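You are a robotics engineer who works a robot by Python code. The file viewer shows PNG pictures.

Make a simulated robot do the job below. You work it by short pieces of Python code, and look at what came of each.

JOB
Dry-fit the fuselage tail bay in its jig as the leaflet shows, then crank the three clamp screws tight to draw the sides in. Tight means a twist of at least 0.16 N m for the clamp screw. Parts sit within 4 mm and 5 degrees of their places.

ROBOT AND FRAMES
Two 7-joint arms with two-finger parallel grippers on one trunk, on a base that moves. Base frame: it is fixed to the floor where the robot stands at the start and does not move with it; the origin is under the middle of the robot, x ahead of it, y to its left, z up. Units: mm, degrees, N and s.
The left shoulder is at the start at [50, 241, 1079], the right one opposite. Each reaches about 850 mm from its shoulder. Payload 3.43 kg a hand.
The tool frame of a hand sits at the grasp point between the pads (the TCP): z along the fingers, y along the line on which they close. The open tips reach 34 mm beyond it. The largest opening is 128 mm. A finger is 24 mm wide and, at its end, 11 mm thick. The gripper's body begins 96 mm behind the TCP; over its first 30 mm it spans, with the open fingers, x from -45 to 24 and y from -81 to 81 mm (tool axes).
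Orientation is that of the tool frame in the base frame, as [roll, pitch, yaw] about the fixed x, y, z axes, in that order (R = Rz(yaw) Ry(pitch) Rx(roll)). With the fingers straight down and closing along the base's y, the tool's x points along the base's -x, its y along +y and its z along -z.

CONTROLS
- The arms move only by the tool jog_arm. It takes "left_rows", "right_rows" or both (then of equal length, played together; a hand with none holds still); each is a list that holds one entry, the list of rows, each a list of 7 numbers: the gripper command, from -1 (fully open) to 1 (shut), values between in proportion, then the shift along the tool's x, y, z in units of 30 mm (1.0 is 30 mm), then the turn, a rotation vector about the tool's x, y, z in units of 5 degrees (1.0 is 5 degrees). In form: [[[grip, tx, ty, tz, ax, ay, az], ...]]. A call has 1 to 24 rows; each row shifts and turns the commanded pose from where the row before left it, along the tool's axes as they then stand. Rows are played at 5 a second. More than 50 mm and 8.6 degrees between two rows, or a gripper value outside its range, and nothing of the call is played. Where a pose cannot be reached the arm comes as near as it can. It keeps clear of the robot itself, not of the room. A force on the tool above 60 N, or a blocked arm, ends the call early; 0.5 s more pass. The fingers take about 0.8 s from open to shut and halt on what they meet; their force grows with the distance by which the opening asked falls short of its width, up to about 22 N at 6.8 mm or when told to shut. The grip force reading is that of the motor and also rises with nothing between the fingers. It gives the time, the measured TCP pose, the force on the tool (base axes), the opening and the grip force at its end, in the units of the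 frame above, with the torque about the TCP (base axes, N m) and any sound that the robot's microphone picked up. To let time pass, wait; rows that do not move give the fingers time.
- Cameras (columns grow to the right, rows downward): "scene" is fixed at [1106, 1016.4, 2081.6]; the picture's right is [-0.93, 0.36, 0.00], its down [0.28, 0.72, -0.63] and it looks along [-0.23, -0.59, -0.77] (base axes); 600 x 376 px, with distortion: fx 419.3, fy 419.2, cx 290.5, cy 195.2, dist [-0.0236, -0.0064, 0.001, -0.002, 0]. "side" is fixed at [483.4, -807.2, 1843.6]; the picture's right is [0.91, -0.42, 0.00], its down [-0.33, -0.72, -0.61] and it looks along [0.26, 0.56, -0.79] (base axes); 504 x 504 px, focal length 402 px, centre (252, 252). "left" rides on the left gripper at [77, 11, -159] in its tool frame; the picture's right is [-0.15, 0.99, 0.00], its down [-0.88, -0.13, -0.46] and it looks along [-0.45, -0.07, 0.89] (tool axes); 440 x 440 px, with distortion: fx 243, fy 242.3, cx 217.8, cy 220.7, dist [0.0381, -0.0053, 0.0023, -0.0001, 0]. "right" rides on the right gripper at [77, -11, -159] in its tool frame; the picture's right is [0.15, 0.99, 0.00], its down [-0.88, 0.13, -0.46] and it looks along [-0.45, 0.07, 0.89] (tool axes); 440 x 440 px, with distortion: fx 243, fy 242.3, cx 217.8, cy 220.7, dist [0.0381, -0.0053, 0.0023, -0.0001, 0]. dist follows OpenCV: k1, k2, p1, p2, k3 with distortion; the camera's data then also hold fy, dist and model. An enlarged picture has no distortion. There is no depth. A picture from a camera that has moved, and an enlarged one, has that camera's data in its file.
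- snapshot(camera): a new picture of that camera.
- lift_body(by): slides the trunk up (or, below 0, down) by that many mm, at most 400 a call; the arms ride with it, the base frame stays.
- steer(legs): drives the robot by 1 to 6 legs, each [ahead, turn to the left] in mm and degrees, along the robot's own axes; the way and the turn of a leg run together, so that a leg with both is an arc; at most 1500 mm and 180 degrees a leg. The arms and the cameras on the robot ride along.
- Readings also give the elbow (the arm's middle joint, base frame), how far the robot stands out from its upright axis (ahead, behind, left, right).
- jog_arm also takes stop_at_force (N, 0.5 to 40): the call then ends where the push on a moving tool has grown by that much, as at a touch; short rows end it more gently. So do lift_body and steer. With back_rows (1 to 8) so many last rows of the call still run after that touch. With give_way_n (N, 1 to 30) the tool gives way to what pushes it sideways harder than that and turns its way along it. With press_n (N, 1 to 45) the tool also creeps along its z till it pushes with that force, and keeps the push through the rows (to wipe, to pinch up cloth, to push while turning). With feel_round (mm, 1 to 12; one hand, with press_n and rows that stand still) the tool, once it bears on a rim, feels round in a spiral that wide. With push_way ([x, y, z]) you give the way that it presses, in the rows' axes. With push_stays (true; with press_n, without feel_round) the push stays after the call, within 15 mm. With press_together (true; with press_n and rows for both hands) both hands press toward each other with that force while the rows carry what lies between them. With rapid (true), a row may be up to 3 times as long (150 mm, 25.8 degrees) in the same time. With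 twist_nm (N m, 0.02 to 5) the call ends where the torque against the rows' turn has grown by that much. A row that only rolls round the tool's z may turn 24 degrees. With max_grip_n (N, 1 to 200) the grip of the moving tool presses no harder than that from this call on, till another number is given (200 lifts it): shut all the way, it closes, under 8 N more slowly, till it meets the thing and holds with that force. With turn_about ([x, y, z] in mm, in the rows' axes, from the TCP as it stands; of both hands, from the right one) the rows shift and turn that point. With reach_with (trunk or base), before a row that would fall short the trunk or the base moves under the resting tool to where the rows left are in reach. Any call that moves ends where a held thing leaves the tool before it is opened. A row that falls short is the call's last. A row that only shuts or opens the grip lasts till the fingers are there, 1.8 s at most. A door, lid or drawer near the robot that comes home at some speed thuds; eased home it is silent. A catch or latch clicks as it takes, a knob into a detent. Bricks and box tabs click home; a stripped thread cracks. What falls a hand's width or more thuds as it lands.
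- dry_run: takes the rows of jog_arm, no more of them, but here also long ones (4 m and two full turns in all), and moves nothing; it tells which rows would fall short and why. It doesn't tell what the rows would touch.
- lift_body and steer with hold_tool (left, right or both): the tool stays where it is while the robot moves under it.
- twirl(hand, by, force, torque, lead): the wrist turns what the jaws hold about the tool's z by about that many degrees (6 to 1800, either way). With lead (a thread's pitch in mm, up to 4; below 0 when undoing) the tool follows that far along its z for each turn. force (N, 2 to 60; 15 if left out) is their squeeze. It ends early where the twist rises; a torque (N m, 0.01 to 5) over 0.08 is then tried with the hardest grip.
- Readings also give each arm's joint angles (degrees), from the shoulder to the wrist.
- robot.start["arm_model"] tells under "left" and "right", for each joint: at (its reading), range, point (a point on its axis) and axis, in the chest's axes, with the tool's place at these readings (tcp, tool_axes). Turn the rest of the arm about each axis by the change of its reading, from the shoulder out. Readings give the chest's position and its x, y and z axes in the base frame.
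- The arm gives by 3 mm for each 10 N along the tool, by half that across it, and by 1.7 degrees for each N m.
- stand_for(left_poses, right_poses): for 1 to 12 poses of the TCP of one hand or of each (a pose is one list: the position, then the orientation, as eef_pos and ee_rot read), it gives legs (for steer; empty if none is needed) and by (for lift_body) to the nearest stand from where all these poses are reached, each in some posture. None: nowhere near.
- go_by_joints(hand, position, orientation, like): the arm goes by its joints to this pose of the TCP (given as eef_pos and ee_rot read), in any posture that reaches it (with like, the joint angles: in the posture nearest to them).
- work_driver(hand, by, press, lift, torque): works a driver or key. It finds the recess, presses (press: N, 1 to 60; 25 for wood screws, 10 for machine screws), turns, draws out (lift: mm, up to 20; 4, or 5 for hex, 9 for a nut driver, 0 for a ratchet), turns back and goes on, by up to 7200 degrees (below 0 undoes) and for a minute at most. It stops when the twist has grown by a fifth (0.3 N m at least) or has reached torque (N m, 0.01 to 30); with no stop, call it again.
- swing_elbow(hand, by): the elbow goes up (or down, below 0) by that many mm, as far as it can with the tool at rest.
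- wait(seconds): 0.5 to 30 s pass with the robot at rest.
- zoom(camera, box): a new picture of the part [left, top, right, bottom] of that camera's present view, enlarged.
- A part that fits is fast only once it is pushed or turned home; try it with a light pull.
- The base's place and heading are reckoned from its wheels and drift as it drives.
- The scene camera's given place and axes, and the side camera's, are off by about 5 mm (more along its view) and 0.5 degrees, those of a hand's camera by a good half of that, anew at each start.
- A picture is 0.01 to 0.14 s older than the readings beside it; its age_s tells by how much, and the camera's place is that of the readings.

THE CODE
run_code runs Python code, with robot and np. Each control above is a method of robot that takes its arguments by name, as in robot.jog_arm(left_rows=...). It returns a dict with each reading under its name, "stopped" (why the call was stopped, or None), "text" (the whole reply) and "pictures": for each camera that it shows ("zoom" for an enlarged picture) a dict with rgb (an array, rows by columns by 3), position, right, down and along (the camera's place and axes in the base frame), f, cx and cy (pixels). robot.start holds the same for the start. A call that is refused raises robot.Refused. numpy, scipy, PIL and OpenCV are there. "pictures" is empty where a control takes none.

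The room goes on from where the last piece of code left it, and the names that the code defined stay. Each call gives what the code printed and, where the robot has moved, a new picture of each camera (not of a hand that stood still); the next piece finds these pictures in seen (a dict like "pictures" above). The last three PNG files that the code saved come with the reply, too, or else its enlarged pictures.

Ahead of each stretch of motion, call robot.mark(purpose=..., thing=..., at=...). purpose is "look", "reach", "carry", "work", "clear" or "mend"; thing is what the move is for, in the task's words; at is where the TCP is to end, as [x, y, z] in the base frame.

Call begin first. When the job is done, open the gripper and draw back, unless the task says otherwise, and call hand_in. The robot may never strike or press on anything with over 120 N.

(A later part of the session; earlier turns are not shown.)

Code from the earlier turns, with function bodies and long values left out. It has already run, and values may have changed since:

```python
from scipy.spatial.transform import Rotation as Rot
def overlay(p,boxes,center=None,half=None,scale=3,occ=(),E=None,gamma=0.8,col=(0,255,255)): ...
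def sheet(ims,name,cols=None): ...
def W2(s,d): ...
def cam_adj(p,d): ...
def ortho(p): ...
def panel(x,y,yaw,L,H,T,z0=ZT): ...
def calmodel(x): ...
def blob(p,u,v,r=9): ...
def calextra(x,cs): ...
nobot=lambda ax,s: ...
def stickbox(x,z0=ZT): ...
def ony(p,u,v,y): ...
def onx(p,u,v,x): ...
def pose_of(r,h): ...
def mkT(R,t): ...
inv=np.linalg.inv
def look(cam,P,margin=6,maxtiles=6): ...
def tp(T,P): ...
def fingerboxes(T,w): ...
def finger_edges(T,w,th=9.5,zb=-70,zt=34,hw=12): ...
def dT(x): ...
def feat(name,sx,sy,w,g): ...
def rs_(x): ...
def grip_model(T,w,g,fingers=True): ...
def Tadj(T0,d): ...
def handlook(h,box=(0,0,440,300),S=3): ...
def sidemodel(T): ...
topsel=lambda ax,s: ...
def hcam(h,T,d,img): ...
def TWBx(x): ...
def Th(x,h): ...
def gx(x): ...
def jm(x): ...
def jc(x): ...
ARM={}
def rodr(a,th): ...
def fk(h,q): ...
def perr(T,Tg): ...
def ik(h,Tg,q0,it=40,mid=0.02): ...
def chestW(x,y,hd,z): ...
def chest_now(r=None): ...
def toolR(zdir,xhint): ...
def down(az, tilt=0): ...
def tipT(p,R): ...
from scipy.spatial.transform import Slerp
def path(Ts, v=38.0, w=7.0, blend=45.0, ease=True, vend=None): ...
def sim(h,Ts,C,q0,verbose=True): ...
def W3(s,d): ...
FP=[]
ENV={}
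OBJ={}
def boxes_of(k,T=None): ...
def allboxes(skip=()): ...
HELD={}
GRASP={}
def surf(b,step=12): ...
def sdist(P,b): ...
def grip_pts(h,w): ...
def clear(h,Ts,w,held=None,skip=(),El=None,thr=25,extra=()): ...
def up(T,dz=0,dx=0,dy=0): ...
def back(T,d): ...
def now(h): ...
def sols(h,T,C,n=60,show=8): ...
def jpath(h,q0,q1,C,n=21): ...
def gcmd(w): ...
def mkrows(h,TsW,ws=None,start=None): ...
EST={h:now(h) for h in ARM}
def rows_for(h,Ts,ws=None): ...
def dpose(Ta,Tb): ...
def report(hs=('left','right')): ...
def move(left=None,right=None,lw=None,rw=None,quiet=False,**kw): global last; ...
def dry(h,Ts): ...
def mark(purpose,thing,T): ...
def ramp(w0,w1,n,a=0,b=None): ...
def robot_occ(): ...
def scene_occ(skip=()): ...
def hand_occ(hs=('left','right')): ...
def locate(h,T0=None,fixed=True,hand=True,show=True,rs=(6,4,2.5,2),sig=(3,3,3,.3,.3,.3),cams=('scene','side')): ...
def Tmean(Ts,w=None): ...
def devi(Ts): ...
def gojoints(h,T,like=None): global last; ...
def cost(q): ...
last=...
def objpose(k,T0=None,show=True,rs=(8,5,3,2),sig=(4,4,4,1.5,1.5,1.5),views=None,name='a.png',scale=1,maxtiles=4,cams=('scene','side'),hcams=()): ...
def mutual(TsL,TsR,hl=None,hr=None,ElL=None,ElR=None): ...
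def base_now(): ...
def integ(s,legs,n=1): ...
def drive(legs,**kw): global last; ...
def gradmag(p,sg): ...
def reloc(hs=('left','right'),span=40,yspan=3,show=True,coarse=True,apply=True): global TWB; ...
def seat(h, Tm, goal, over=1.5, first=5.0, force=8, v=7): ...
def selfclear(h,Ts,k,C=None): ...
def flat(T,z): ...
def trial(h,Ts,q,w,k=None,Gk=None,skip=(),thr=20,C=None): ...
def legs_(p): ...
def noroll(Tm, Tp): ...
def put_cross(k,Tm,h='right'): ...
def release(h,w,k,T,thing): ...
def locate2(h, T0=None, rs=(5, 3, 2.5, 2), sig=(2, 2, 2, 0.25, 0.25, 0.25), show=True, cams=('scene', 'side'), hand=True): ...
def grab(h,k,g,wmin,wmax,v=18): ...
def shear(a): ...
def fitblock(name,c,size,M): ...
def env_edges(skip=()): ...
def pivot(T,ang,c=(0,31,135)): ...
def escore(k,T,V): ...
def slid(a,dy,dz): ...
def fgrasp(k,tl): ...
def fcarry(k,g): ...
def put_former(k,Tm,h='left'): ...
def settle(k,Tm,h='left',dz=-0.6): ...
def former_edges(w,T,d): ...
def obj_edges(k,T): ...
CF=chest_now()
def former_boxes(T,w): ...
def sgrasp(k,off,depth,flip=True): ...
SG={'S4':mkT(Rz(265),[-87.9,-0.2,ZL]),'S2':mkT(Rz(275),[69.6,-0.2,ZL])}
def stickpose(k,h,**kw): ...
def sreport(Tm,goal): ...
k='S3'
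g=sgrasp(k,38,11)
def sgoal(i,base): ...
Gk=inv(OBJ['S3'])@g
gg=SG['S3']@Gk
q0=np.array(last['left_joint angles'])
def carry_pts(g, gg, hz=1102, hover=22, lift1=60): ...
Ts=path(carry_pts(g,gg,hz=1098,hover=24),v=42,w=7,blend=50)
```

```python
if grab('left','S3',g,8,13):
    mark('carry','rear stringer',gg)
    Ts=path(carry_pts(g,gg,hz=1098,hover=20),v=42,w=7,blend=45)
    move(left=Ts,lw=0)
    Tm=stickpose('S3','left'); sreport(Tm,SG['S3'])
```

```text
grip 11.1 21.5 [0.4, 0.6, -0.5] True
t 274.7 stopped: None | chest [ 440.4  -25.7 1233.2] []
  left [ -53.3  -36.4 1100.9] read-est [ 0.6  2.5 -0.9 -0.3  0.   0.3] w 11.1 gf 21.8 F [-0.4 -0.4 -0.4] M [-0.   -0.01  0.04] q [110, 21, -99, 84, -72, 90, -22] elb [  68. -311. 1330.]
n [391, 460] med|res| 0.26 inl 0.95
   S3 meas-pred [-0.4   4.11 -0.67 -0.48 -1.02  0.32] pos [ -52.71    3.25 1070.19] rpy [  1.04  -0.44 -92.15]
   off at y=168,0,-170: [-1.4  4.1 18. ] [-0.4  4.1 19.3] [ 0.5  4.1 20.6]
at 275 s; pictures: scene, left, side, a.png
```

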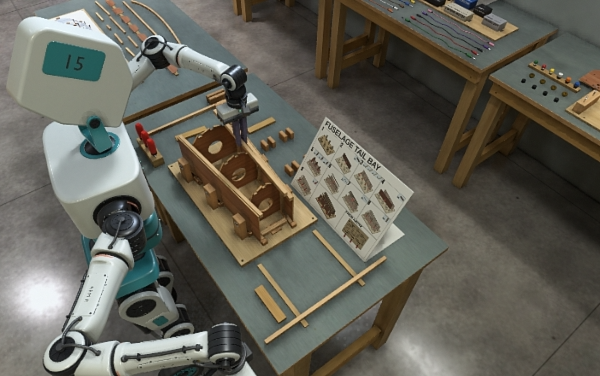

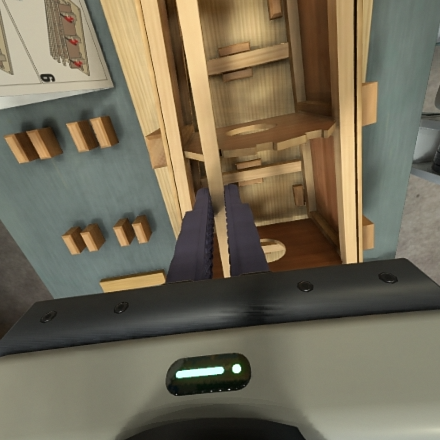

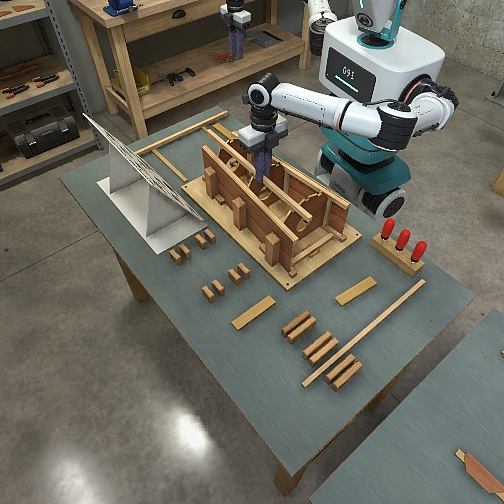

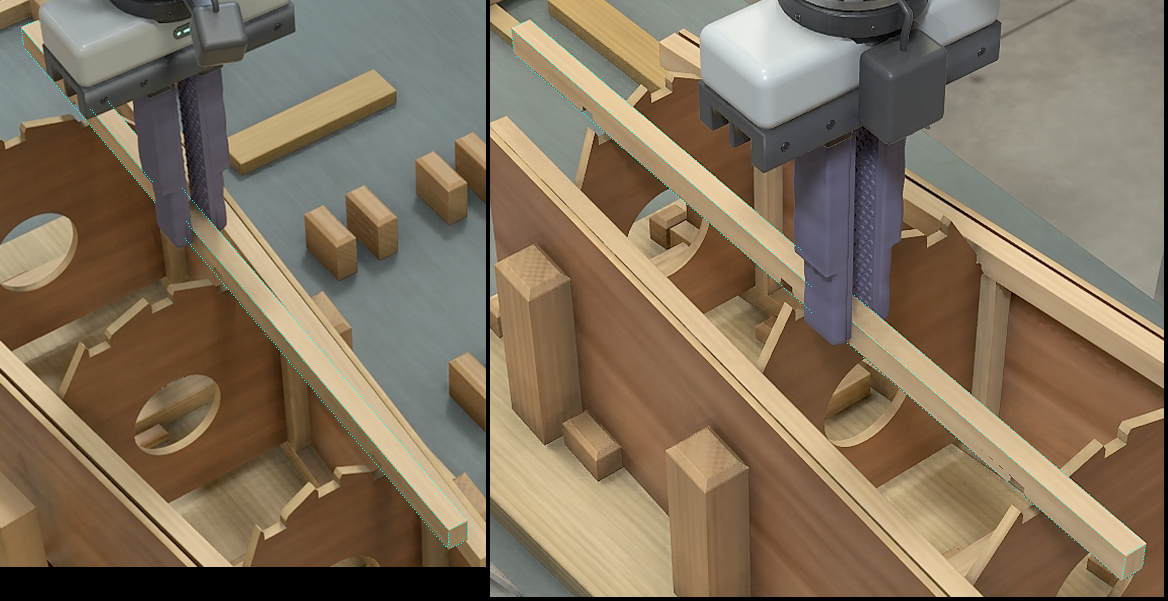

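```python
GRASP['left']=inv(Tm)@EST['left']; gg=SG['S3']@GRASP['left']
Ts=path([EST['left'],up(gg,18),up(gg,8)],v=7,blend=2,vend=2)
move(left=Ts,lw=0,stop_at_force=5)
Tm=stickpose('S3','left'); sreport(Tm,SG['S3'])
```

```text
t 275.9 stopped: None | chest [ 440.4  -25.7 1233.2] []
  left [ -53.3  -43.7 1088.9] read-est [ 0.4 -0.6 -1.3 -0.   0.2  0.2] w 11.1 gf 22.0 F [-0.4 -0.6  0.4] M [ 0.    0.   -0.01] q [109, 23, -99, 86, -73, 89, -23] elb [  69. -318. 1326.]
n [390, 456] med|res| 0.27 inl 0.96
   S3 meas-pred [-0.7  -2.16 -0.47  0.22 -0.56 -0.09] pos [ -53.01   -3.02 1058.4 ] rpy [  0.55   0.24 -92.56]
   off at y=168,0,-170: [-0.4 -2.2  8.2] [-0.7 -2.2  7.5] [-1.  -2.1  6.8]
at 276 s; pictures: scene, left, side, a.png
```

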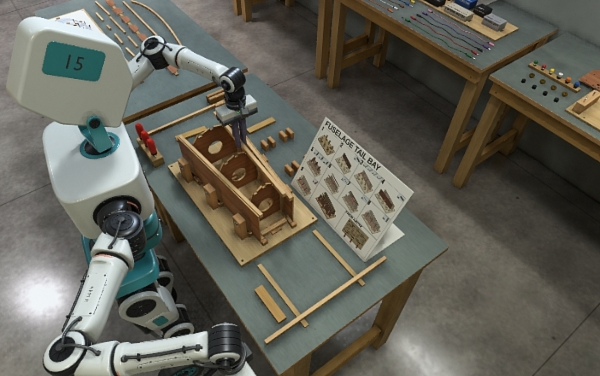

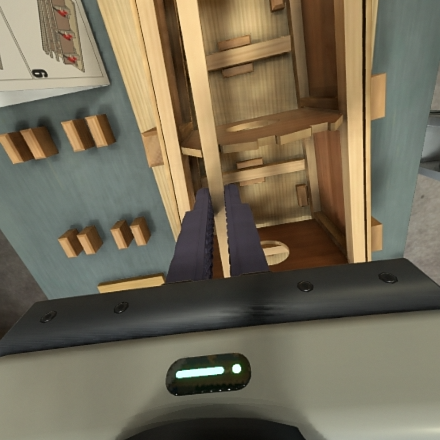

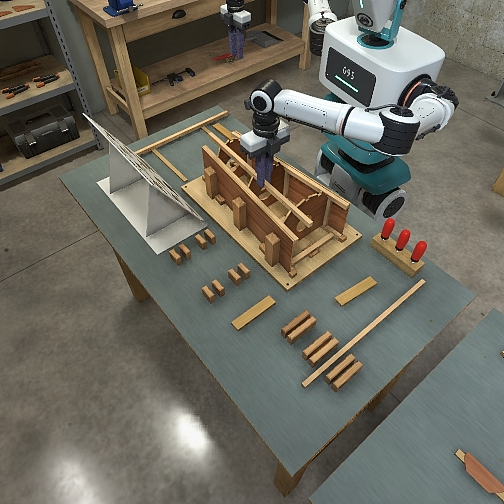

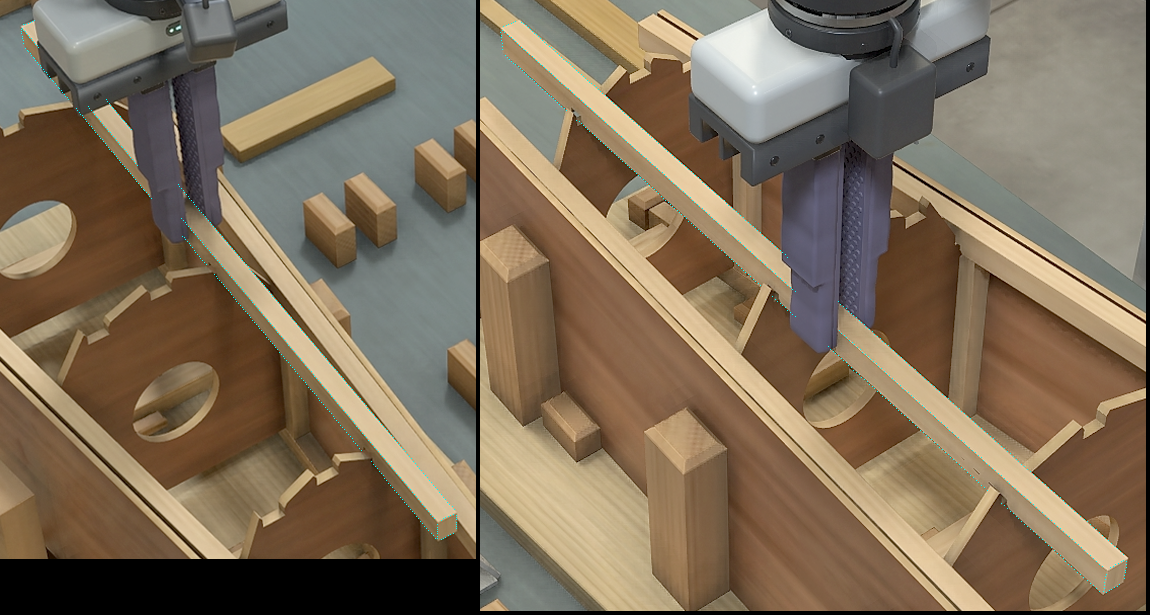

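```python
GRASP['left']=inv(Tm)@EST['left']; gg=SG['S3']@GRASP['left']
Ts=path([EST['left'],up(gg,6.5),up(gg,-1.5)],v=3.5,blend=1,vend=2)
move(left=Ts,lw=0,stop_at_force=4)
Tm=stickpose('S3','left'); sreport(Tm,SG['S3'])
```

```text
t 277.6 stopped: stopped in row 5 (left hand): the force on the tool changed by as much as was asked; the commanded pose now lies on the row's line, as far along as the tool got | chest [ 440.4  -25.6 1233.2] []
  left [ -53.6  -40.  1082.7] read-est [ 0.4 -0.6 -1.3 -0.   0.2  0.2] w 11.1 gf 22.6 F [-0.  -0.5 -0.9] M [-0.02  0.    0.01] q [108, 22, -100, 86, -73, 88, -22] elb [  68. -318. 1321.]
n [384, 454] med|res| 0.27 inl 0.95
   S3 meas-pred [ 1.01 -0.81 -0.42 -0.01 -0.57  0.02] pos [ -52.2    -0.24 1051.57] rpy [  0.77  -0.05 -92.45]
   off at y=168,0,-170: [0.  0.6 0.6] [0.1 0.6 0.7] [0.2 0.6 0.8]
at 278 s; pictures: scene, left, side, a.png
```

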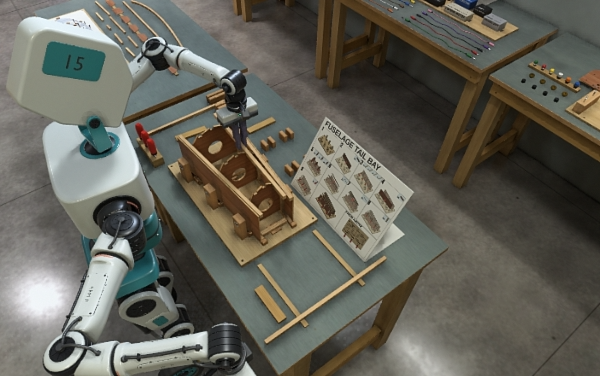

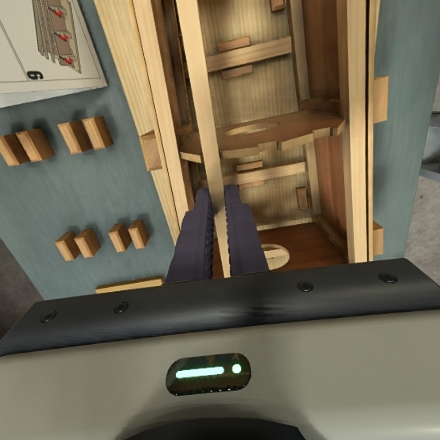

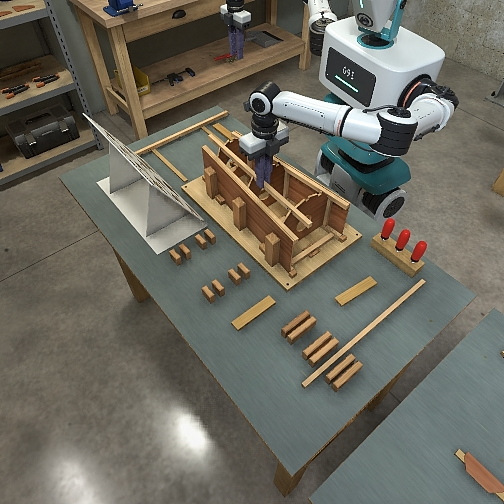

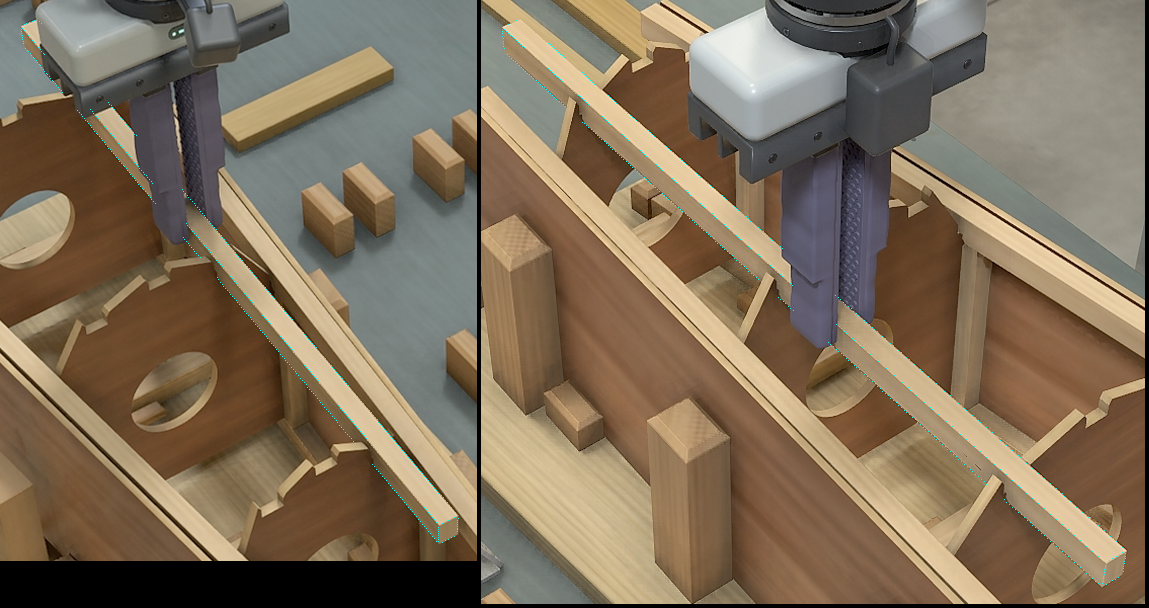

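```python
TS3=Tm.copy()
T1=objpose('S1',maxtiles=6,rs=(5,3,2),sig=(3,3,.3,.2,.2,1)); print(dpose(OBJ['S1'],T1))
g1=sgrasp('S1',38,11); Gk1=inv(OBJ['S1'])@g1; gg1=SG['S1']@Gk1; print(g1[:3,3],gg1[:3,3], SG['S1'].round(3))
OBJ['S3']=TS3
E0=EST['left']
sl=Slerp([0,1],Rot.from_matrix([E0[:3,:3],g1[:3,:3]]))
pts=[E0,up(E0,45),mkT(sl(0.62).as_matrix(),[-40,-330,1130]),up(g1,110),up(g1,25)]
Ts=path(pts,v=45,w=7.5,blend=60)
q0=np.array(last['left_joint angles'])
qe,El=trial('left',Ts,q0,28,thr=35)
k='S1'
Ts2=path(carry_pts(g1,gg1,hz=1100,hover=20),v=42,w=7,blend=45)
qe,El=trial('left',[up(g1,10)]+Ts2,qe,12,k='S1',Gk=Gk1,thr=35)
```

```text
n [324, 496] med|res| 0.11 inl 0.96
   S1 meas-pred [ 0.04  0.03  0.1   0.01  0.02 -0.02] pos [ -72.97 -499.89  868.8 ] rpy [0.01 0.02 0.02]
[ 0.04  0.03  0.1   0.01  0.02 -0.02]
[ -35.01 -499.89  899.7 ] [  34.44  -38.92 1081.87] [[   0.04    1.      0.     32.73]
 [  -1.      0.04    0.     -0.96]
 [   0.      0.      1.   1050.87]
 [   0.      0.      0.      1.  ]]
left rows 17 maxerr 0.0 margin [ 49.  45.  31.  44.  76.  16. 149.] end q [ 101.   81. -116.   87.  -88.   75.   13.] elbow z min 1237
   near: fing-S1 16.2@16, fing-Fm 24.7@0, fing-table 30.5@16, fing-Fw 30.6@4
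left rows 20 maxerr 0.0 margin [ 52.  49.  31.  33.  76.   7. 159.] end q [110.  26. -94. 105. -71.  90.  -2.] elbow z min 1234
   near: held-Fw 5.1@19, held-Fm 5.1@19, held-Fn 5.1@19, held-table 10.5@0, held-frackFw-1 14.1@1, held-frackFm1 14.9@1, fing-table 15.5@0, held-srack 20.9@0, fing-Fm 24.0@19, held-W2 34.4@3
at 278 s; pictures: a.png
```

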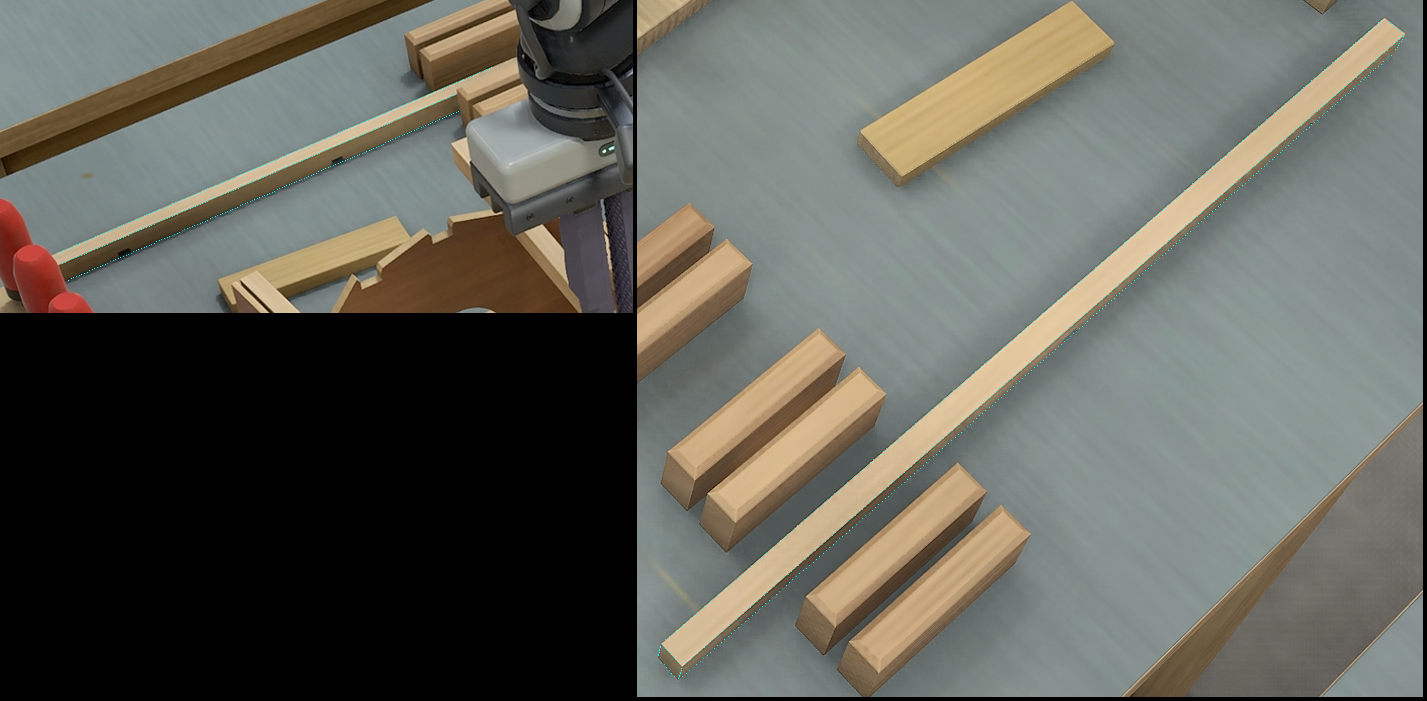

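```python
release('left',28,'S3',TS3,'rear stringer')
mark('reach','front stringer',g1)
move(left=Ts,lw=28)
EST['left']=locate2('left',show=False)
T3=objpose('S3',maxtiles=6,rs=(5,3,2),sig=(3,3,3,1,1,1)); sreport(T3,SG['S3']); OBJ['S3']=noroll(T3,SG['S3'])
print(dpose(g1,EST['left']))
```

```text
t 282.1 stopped: None | chest [ 442.4  -23.8 1233.7] []
  left [ -33.  -499.4  924.3] read-est [ 2.   0.5 -0.4  0.1  0.   0.2] w 27.9 gf 0.1 F [-0.2 -0.1  0.9] M [-0.02  0.04  0.  ] q [99, 82, -113, 88, -88, 76, 14] elb [ 251. -550. 1235.]
   left true-est [ 1.56  1.13 -0.07  0.06  0.12  0.27] n [313, 394] 254 inl 0.95 | read-true [ 0.45 -0.65 -0.28]
n [483, 486] med|res| 0.22 inl 0.98
   S3 meas-pred [-0.12 -0.1  -0.5   0.04 -0.4   0.  ] pos [ -52.32   -0.34 1051.07] rpy [  0.6    0.01 -92.44]
   off at y=168,0,-170: [-0.1  0.5  0.2] [-0.   0.5  0.2] [0.1 0.5 0.2]
[ 1.56  1.13 24.93  0.06  0.12  0.27]
at 282 s; pictures: scene, left, side, a.png
```

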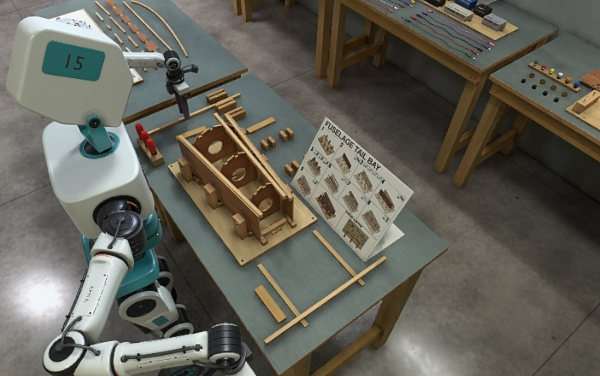

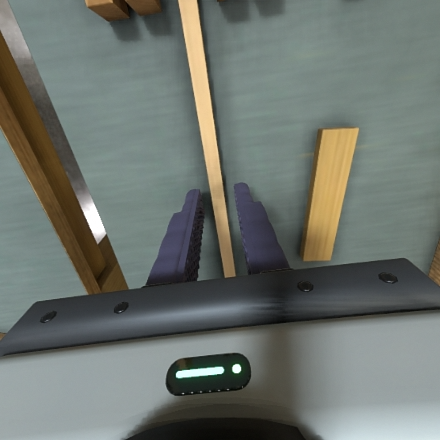

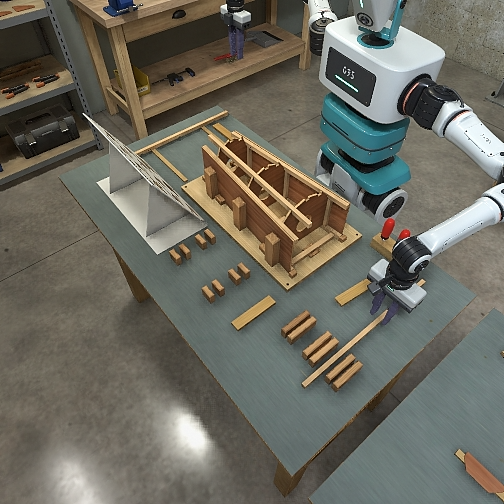

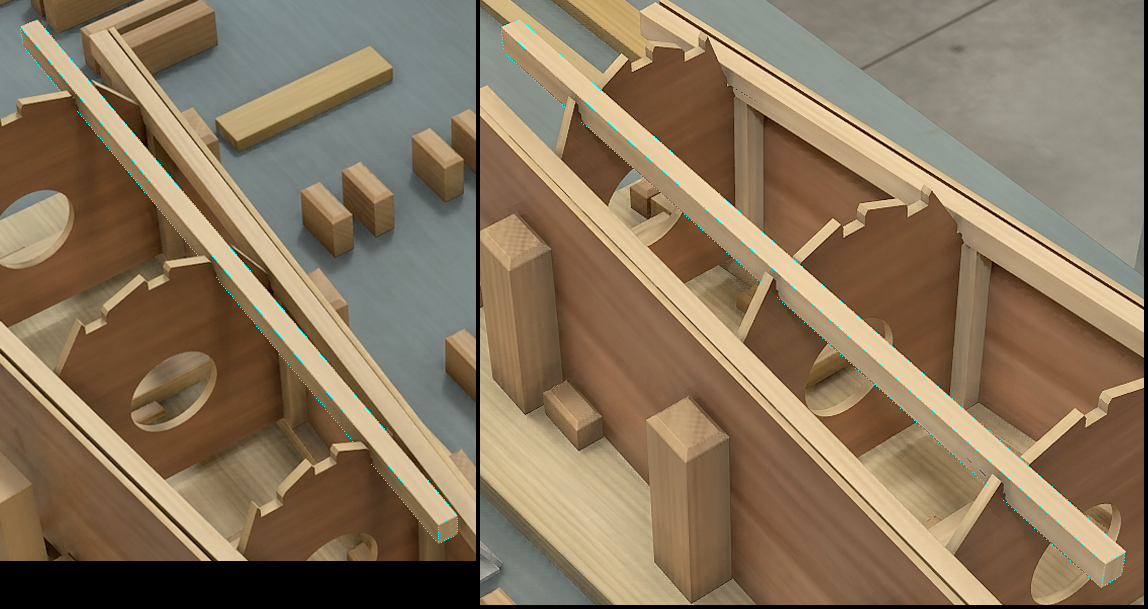

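```python
k='S1'
if grab('left','S1',g1,8,13):
    mark('carry','front stringer',gg1)
    Ts=path(carry_pts(g1,up(gg1,0,0,-1.5),hz=1100,hover=20),v=42,w=7,blend=45)
    move(left=Ts,lw=0)
    Tm=stickpose('S1','left'); sreport(Tm,SG['S1'])
```

```text
grip 11.5 22.3 [0.2, -0.5, -0.2] True
t 288.2 stopped: None | chest [ 442.5  -23.9 1233.5] []
  left [  36.7  -42.3 1101.6] read-est [ 2.3 -1.8 -0.2 -0.1 -0.2 -0.4] w 11.2 gf 22.2 F [ 0.2  0.6 -0.5] M [-0.02 -0.03  0.03] q [113, 27, -97, 105, -69, 88, -3] elb [  78. -338. 1341.]
n [402, 467] med|res| 0.25 inl 0.94
   S1 meas-pred [ 1.25 -0.78 -0.6  -0.59 -1.06 -0.36] pos [  33.97   -3.24 1070.27] rpy [  1.04  -0.64 -87.78]
   off at y=168,0,-170: [ 2.3 -2.2 17.5] [ 1.2 -2.3 19.4] [ 0.2 -2.3 21.3]
at 288 s; pictures: scene, left, side, a.png
```

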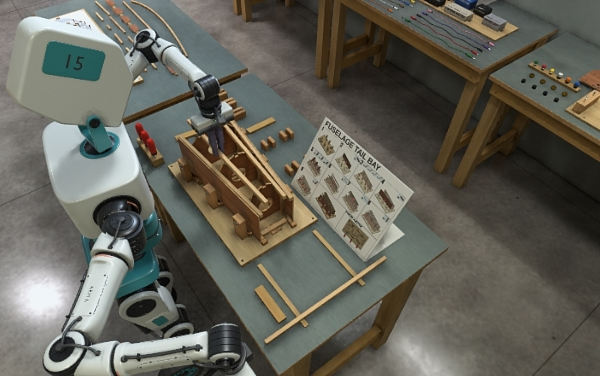

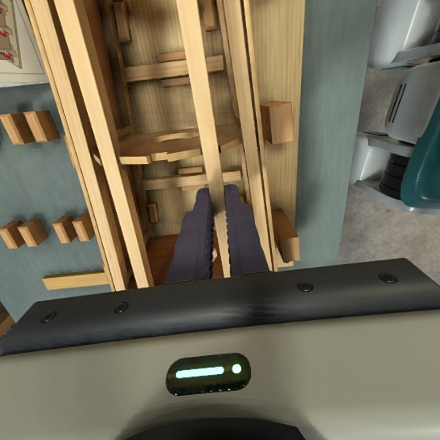

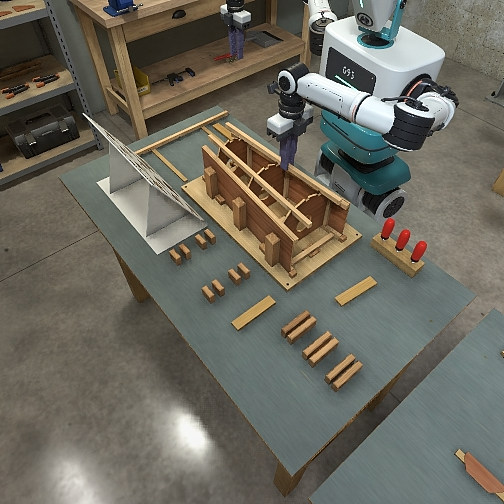

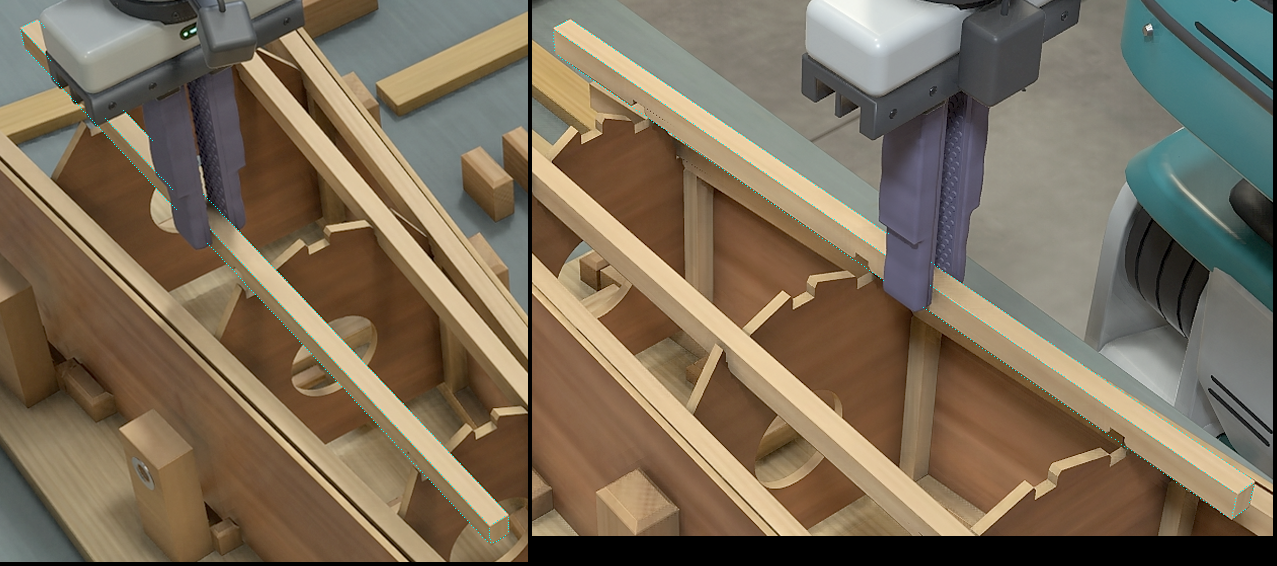

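```python
GRASP['left']=inv(Tm)@EST['left']; gg=SG['S1']@GRASP['left']
Ts=path([EST['left'],up(gg,18,0.2,-0.7),up(gg,8,0.2,-0.7)],v=7,blend=2,vend=2)
move(left=Ts,lw=0,stop_at_force=5)
Tm=stickpose('S1','left'); sreport(Tm,SG['S1'])
```

```text
t 289.2 stopped: None | chest [ 442.4  -23.8 1233.5] []
  left [  34.8  -41.2 1089.8] read-est [ 1.2 -2.  -0.2 -0.  -0.1 -0.2] w 11.2 gf 21.5 F [ 0.3 -0.6 -0.5] M [-0.02  0.02 -0.01] q [112, 27, -98, 106, -71, 86, -2] elb [  76. -342. 1333.]
n [402, 455] med|res| 0.26 inl 0.92
   S1 meas-pred [-0.94 -1.02 -0.16  0.11 -0.61  0.19] pos [  31.99   -2.68 1058.71] rpy [  0.62   0.08 -87.23]
   off at y=168,0,-170: [-1.3 -1.8  8.1] [-0.7 -1.7  7.8] [-0.2 -1.7  7.6]
at 289 s; pictures: scene, left, side, a.png
```

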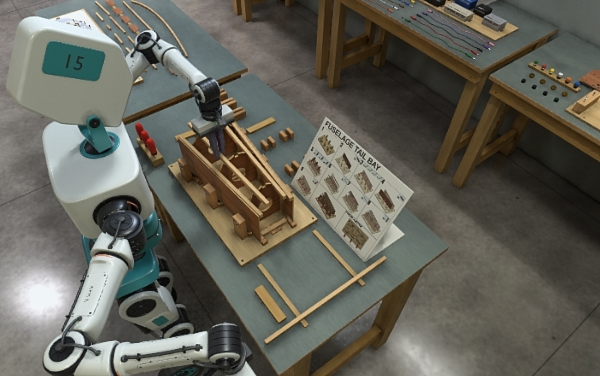

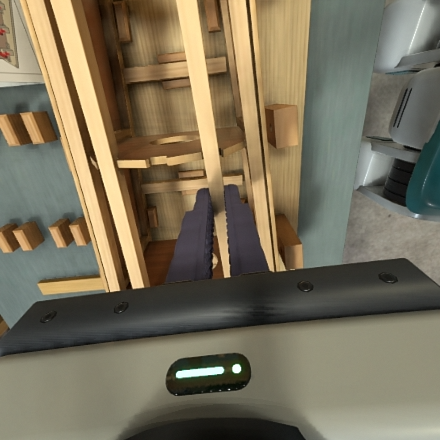

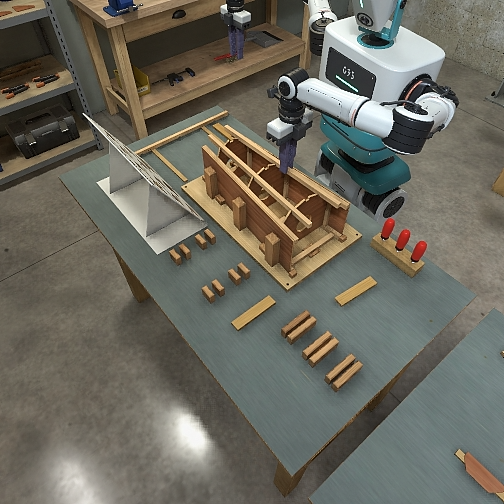

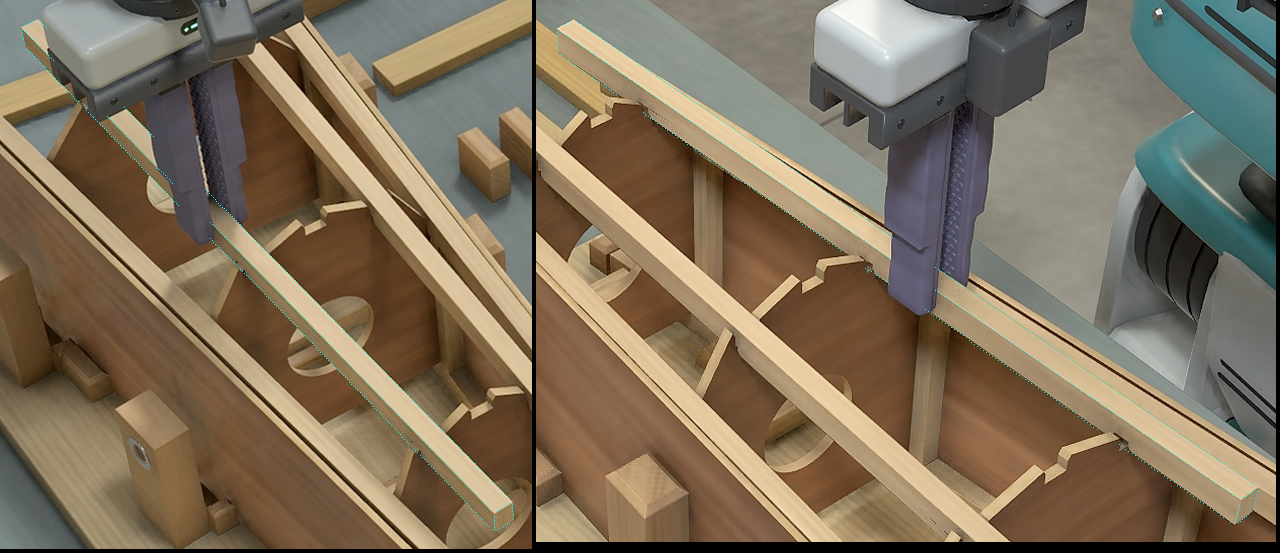

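```python
GRASP['left']=inv(Tm)@EST['left']; gg=SG['S1']@GRASP['left']
Ts=path([EST['left'],up(gg,6.8),up(gg,-1.5)],v=3.5,blend=1,vend=2)
move(left=Ts,lw=0,stop_at_force=4)
Tm=stickpose('S1','left'); sreport(Tm,SG['S1'])
```

```text
t 290.4 stopped: None | chest [ 442.5  -23.9 1233.6] []
  left [  35.6  -40.4 1082.3] read-est [ 1.4 -2.9  1.6 -0.1 -0.  -0. ] w 11.2 gf 22.3 F [-0.8 -0.   2.8] M [-0.02 -0.03 -0.04] q [111, 27, -98, 107, -72, 86, -2] elb [  76. -337. 1330.]
n [376, 444] med|res| 0.23 inl 0.96
   S1 meas-pred [-0.23 -0.61  1.55  0.04 -0.51  0.21] pos [  32.5    -1.57 1050.91] rpy [  0.52   0.01 -87.2 ]
   off at y=168,0,-170: [-0.9 -0.6  0.1] [-0.2 -0.6  0. ] [ 0.4 -0.6  0. ]
at 290 s; pictures: scene, left, side, a.png
```

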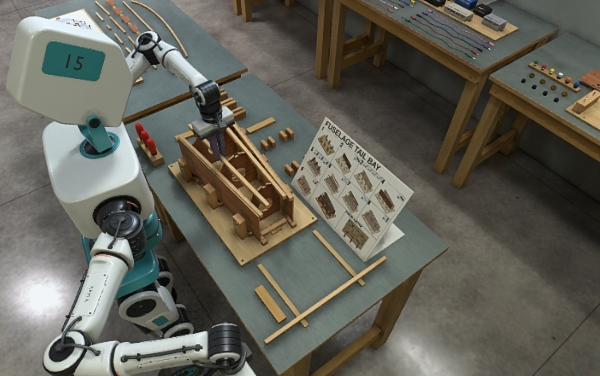

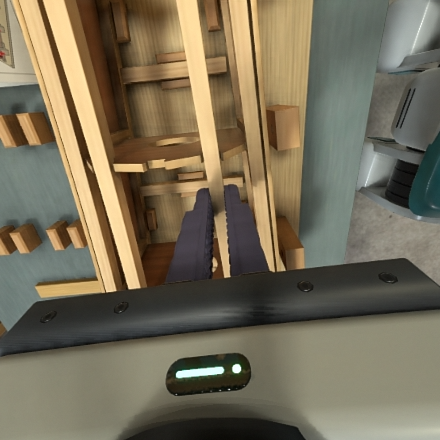

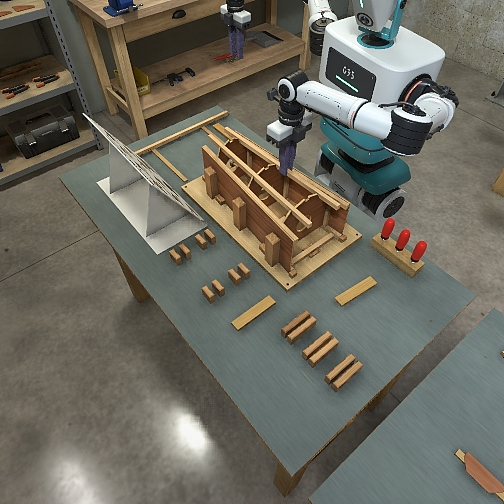

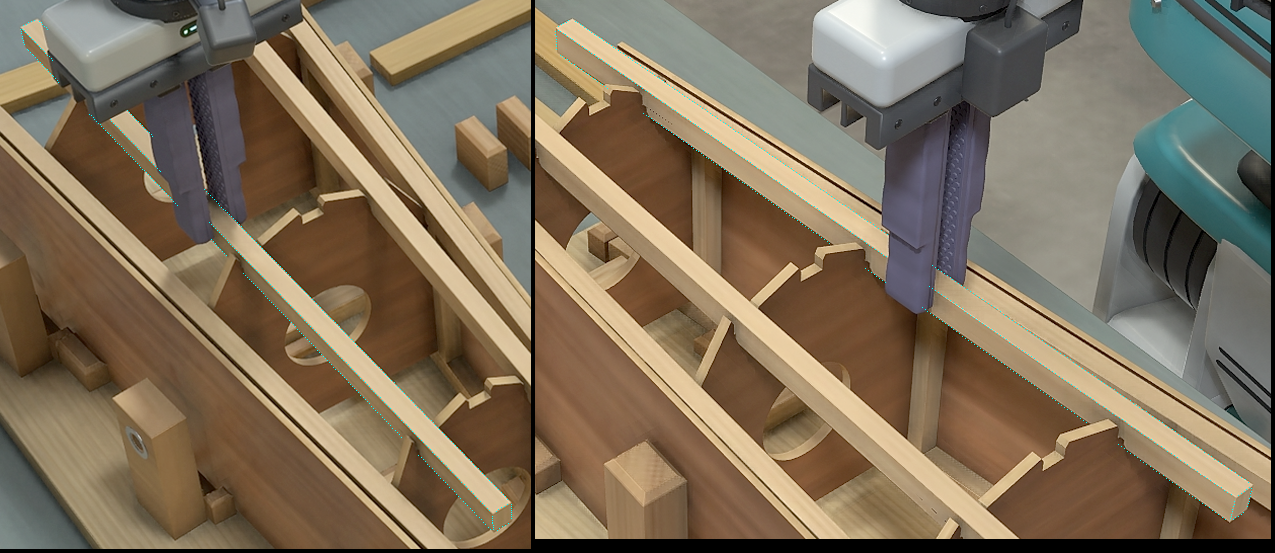

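```python
TS1=Tm.copy()
print(ARM['left']['rng'], ARM['right']['rng'])
print(CF.round(2)); print(fk('left',last['left_joint angles'])[1].round(0))
print(last['trunk travel left (down, up)'], last['stands out'])
```

```text
[[ -66.  170.]
 [ -23.  147.]
 [-147.  147.]
 [   2.  144.]
 [-164.  164.]
 [-115.  115.]
 [-172.  172.]] [[ -66.  170.]
 [ -23.  147.]
 [-147.  147.]
 [   2.  144.]
 [-164.  164.]
 [-115.  115.]
 [-172.  172.]]
[[  -0.99   -0.14    0.    441.64]
 [   0.14   -0.99    0.    -24.16]
 [   0.      0.      1.   1232.65]
 [   0.      0.      0.      1.  ]]
[[ 50. 177.   0.]
 [ 50. 241.   0.]
 [128. 283.  29.]
 [318. 363.  99.]
 [357. 273.  98.]
 [400.  74.  85.]
 [400.  74.  30.]]
[-403.0, -2.0] [468.0, 280.0, 422.0, 701.0]
at 290 s; pictures: none, as the robot has not moved
```

```python
print(list(ENV.keys()))
for kk in ENV:
    if kk.startswith('fpost') or 'ledge' in kk or 'caul' in kk or 'srack' in kk or 'fblock' in kk: print(kk,ENV[kk])
for kk in ['K1','K2','K3','W0','W1','W2','A','B','S5']: print(kk,OBJ[kk][:3,3].round(1),Rot.from_matrix(OBJ[kk][:3,:3]).as_euler('xyz',degrees=True).round(1))
print(boxes_of('K1',np.eye(4))); print(boxes_of('W0',np.eye(4))); print(FP)
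```

```text
['table', 'jig', 'fpost0', 'rpost0', 'cblk0-1', 'cblk01', 'cledge0', 'fpost1', 'rpost1', 'cblk1-1', 'cblk11', 'cledge1', 'fpost2', 'rpost2', 'cblk2-1', 'cblk21', 'cledge2', 'g-218-1', 'g-2181', 'g-75-1', 'g-751', 'g75-1', 'g751', 'g218-1', 'g2181', 'ro-128', 'ri-128', 'fo-128', 'fi-128', 'ro128', 'ri128', 'fo128', 'fi128', 'stop-1-1', 'stop-11', 'stop1-1', 'stop11', 'leaf0', 'leaf1', 'leafs157', 'leaft157', 'leafs407', 'leaft407', 'rack0-145', 'rack025', 'rack1-145', 'rack125', 'rack2-145', 'rack225', 'rack3-145', 'rack325', 'frackFn-1', 'frackFn1', 'frackFw-1', 'frackFw1', 'frackFm-1', 'frackFm1', 'batten-125', 'batten103', 'srack']
fpost0 (array([ 125.77, -166.97,  927.17]), array([11.99, 20.06, 48.37]), array([[ 1.  , -0.09,  0.  ],
       [ 0.09,  1.  ,  0.  ],
       [ 0.  ,  0.  ,  1.  ]]))
cledge0 (array([ 111.61, -168.46,  888.8 ]), array([ 2.25, 14.  , 10.  ]), array([[ 1.  , -0.09,  0.  ],
       [ 0.09,  1.  ,  0.  ],
       [ 0.  ,  0.  ,  1.  ]]))
fpost1 (array([110.89,   2.98, 927.29]), array([11.96, 20.09, 48.49]), array([[ 1.  , -0.09,  0.  ],
       [ 0.09,  1.  ,  0.  ],
       [ 0.  ,  0.  ,  1.  ]]))
cledge1 (array([ 96.73,   1.54, 888.8 ]), array([ 2.25, 14.  , 10.  ]), array([[ 1.  , -0.09,  0.  ],
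       [ 0.09,  1.  ,  0.  ],
       [ 0.  ,  0.  ,  1.  ]]))
fpost2 (array([ 96.08, 173.03, 927.31]), array([11.94, 20.08, 48.51]), array([[ 1.  , -0.09,  0.  ],
       [ 0.09,  1.  ,  0.  ],
       [ 0.  ,  0.  ,  1.  ]]))
cledge2 (array([ 81.86, 171.54, 888.8 ]), array([ 2.25, 14.  , 10.  ]), array([[ 1.  , -0.09,  0.  ],
       [ 0.09,  1.  ,  0.  ],
       [ 0.  ,  0.  ,  1.  ]]))
srack (array([ 180.3, -390.3,  880.7]), array([22.5, 82.5, 20. ]), array([[1., 0., 0.],
       [0., 1., 0.],
       [0., 0., 1.]]))
K1 [-276.3 -267.   866.4] [0. 0. 0.]
K2 [  -6.5 -397.8  866.3] [ 0.  0. -6.]
K3 [156.1 436.2 866.9] [ 0.  0. 90.]
W0 [ 180.3 -335.3  860.7] [0. 0. 0.]
W1 [ 180.3 -390.3  860.7] [0. 0. 0.]
W2 [ 180.3 -445.3  860.7] [0. 0. 0.]
A [ 79.3   0.5 878.8] [   0.    0. -175.]
B [-96.5   0.1 878.8] [ 0.   0.  -5.1]
S5 [ -2.5 531.9 877.1] [ 0.  0. -0.]
[(array([0., 0., 0.]), array([67.34, 14.8 ,  5.9 ]), array([[1., 0., 0.],
       [0., 1., 0.],
       [0., 0., 1.]]))]
[(array([ 0. ,  0. , 87.5]), array([14. , 14. , 37.5]), array([[1., 0., 0.],
       [0., 1., 0.],
       [0., 0., 1.]])), (array([ 0.,  0., 25.]), array([ 4.5,  4.5, 25. ]), array([[1., 0., 0.],
       [0., 1., 0.],
       [0., 0., 1.]]))]
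[(array([ 125.77, -166.97,  927.17]), array([11.99, 20.06, 48.37]), array([[ 1.  , -0.09,  0.  ],
       [ 0.09,  1.  ,  0.  ],
       [ 0.  ,  0.  ,  1.  ]])), (array([110.89,   2.98, 927.29]), array([11.96, 20.09, 48.49]), array([[ 1.  , -0.09,  0.  ],
       [ 0.09,  1.  ,  0.  ],
       [ 0.  ,  0.  ,  1.  ]])), (array([ 96.08, 173.03, 927.31]), array([11.94, 20.08, 48.51]), array([[ 1.  , -0.09,  0.  ],
       [ 0.09,  1.  ,  0.  ],
       [ 0.  ,  0.  ,  1.  ]]))]
at 290 s; pictures: none, as the robot has not moved
```

```python
P=np.array([[180,-310,860],[180,-470,860],[180,-310,990],[180,-470,990.]])
a=look('side',P,margin=6,maxtiles=4)
b=look('scene',np.array([[110,-200,878],[110,210,878],[110,-200,980],[110,210,980.]]),margin=6,maxtiles=6)
c=look('scene',np.array([[-380,77,1125],[-380,497,1125],[-184,77,860],[-184,497,860.]]),margin=2,maxtiles=9)
from PIL import Image
for n_,p_ in zip('abc',(a,b,c)):
    print(p_['rgb'].shape); Image.fromarray((255*(p_['rgb']/255.)**0.8).astype(np.uint8)).save(n_+'.png')
```

```text
(504, 504, 3)
(728, 600, 3)
(1080, 1176, 3)
at 290 s; pictures: a.png, b.png, c.png
```

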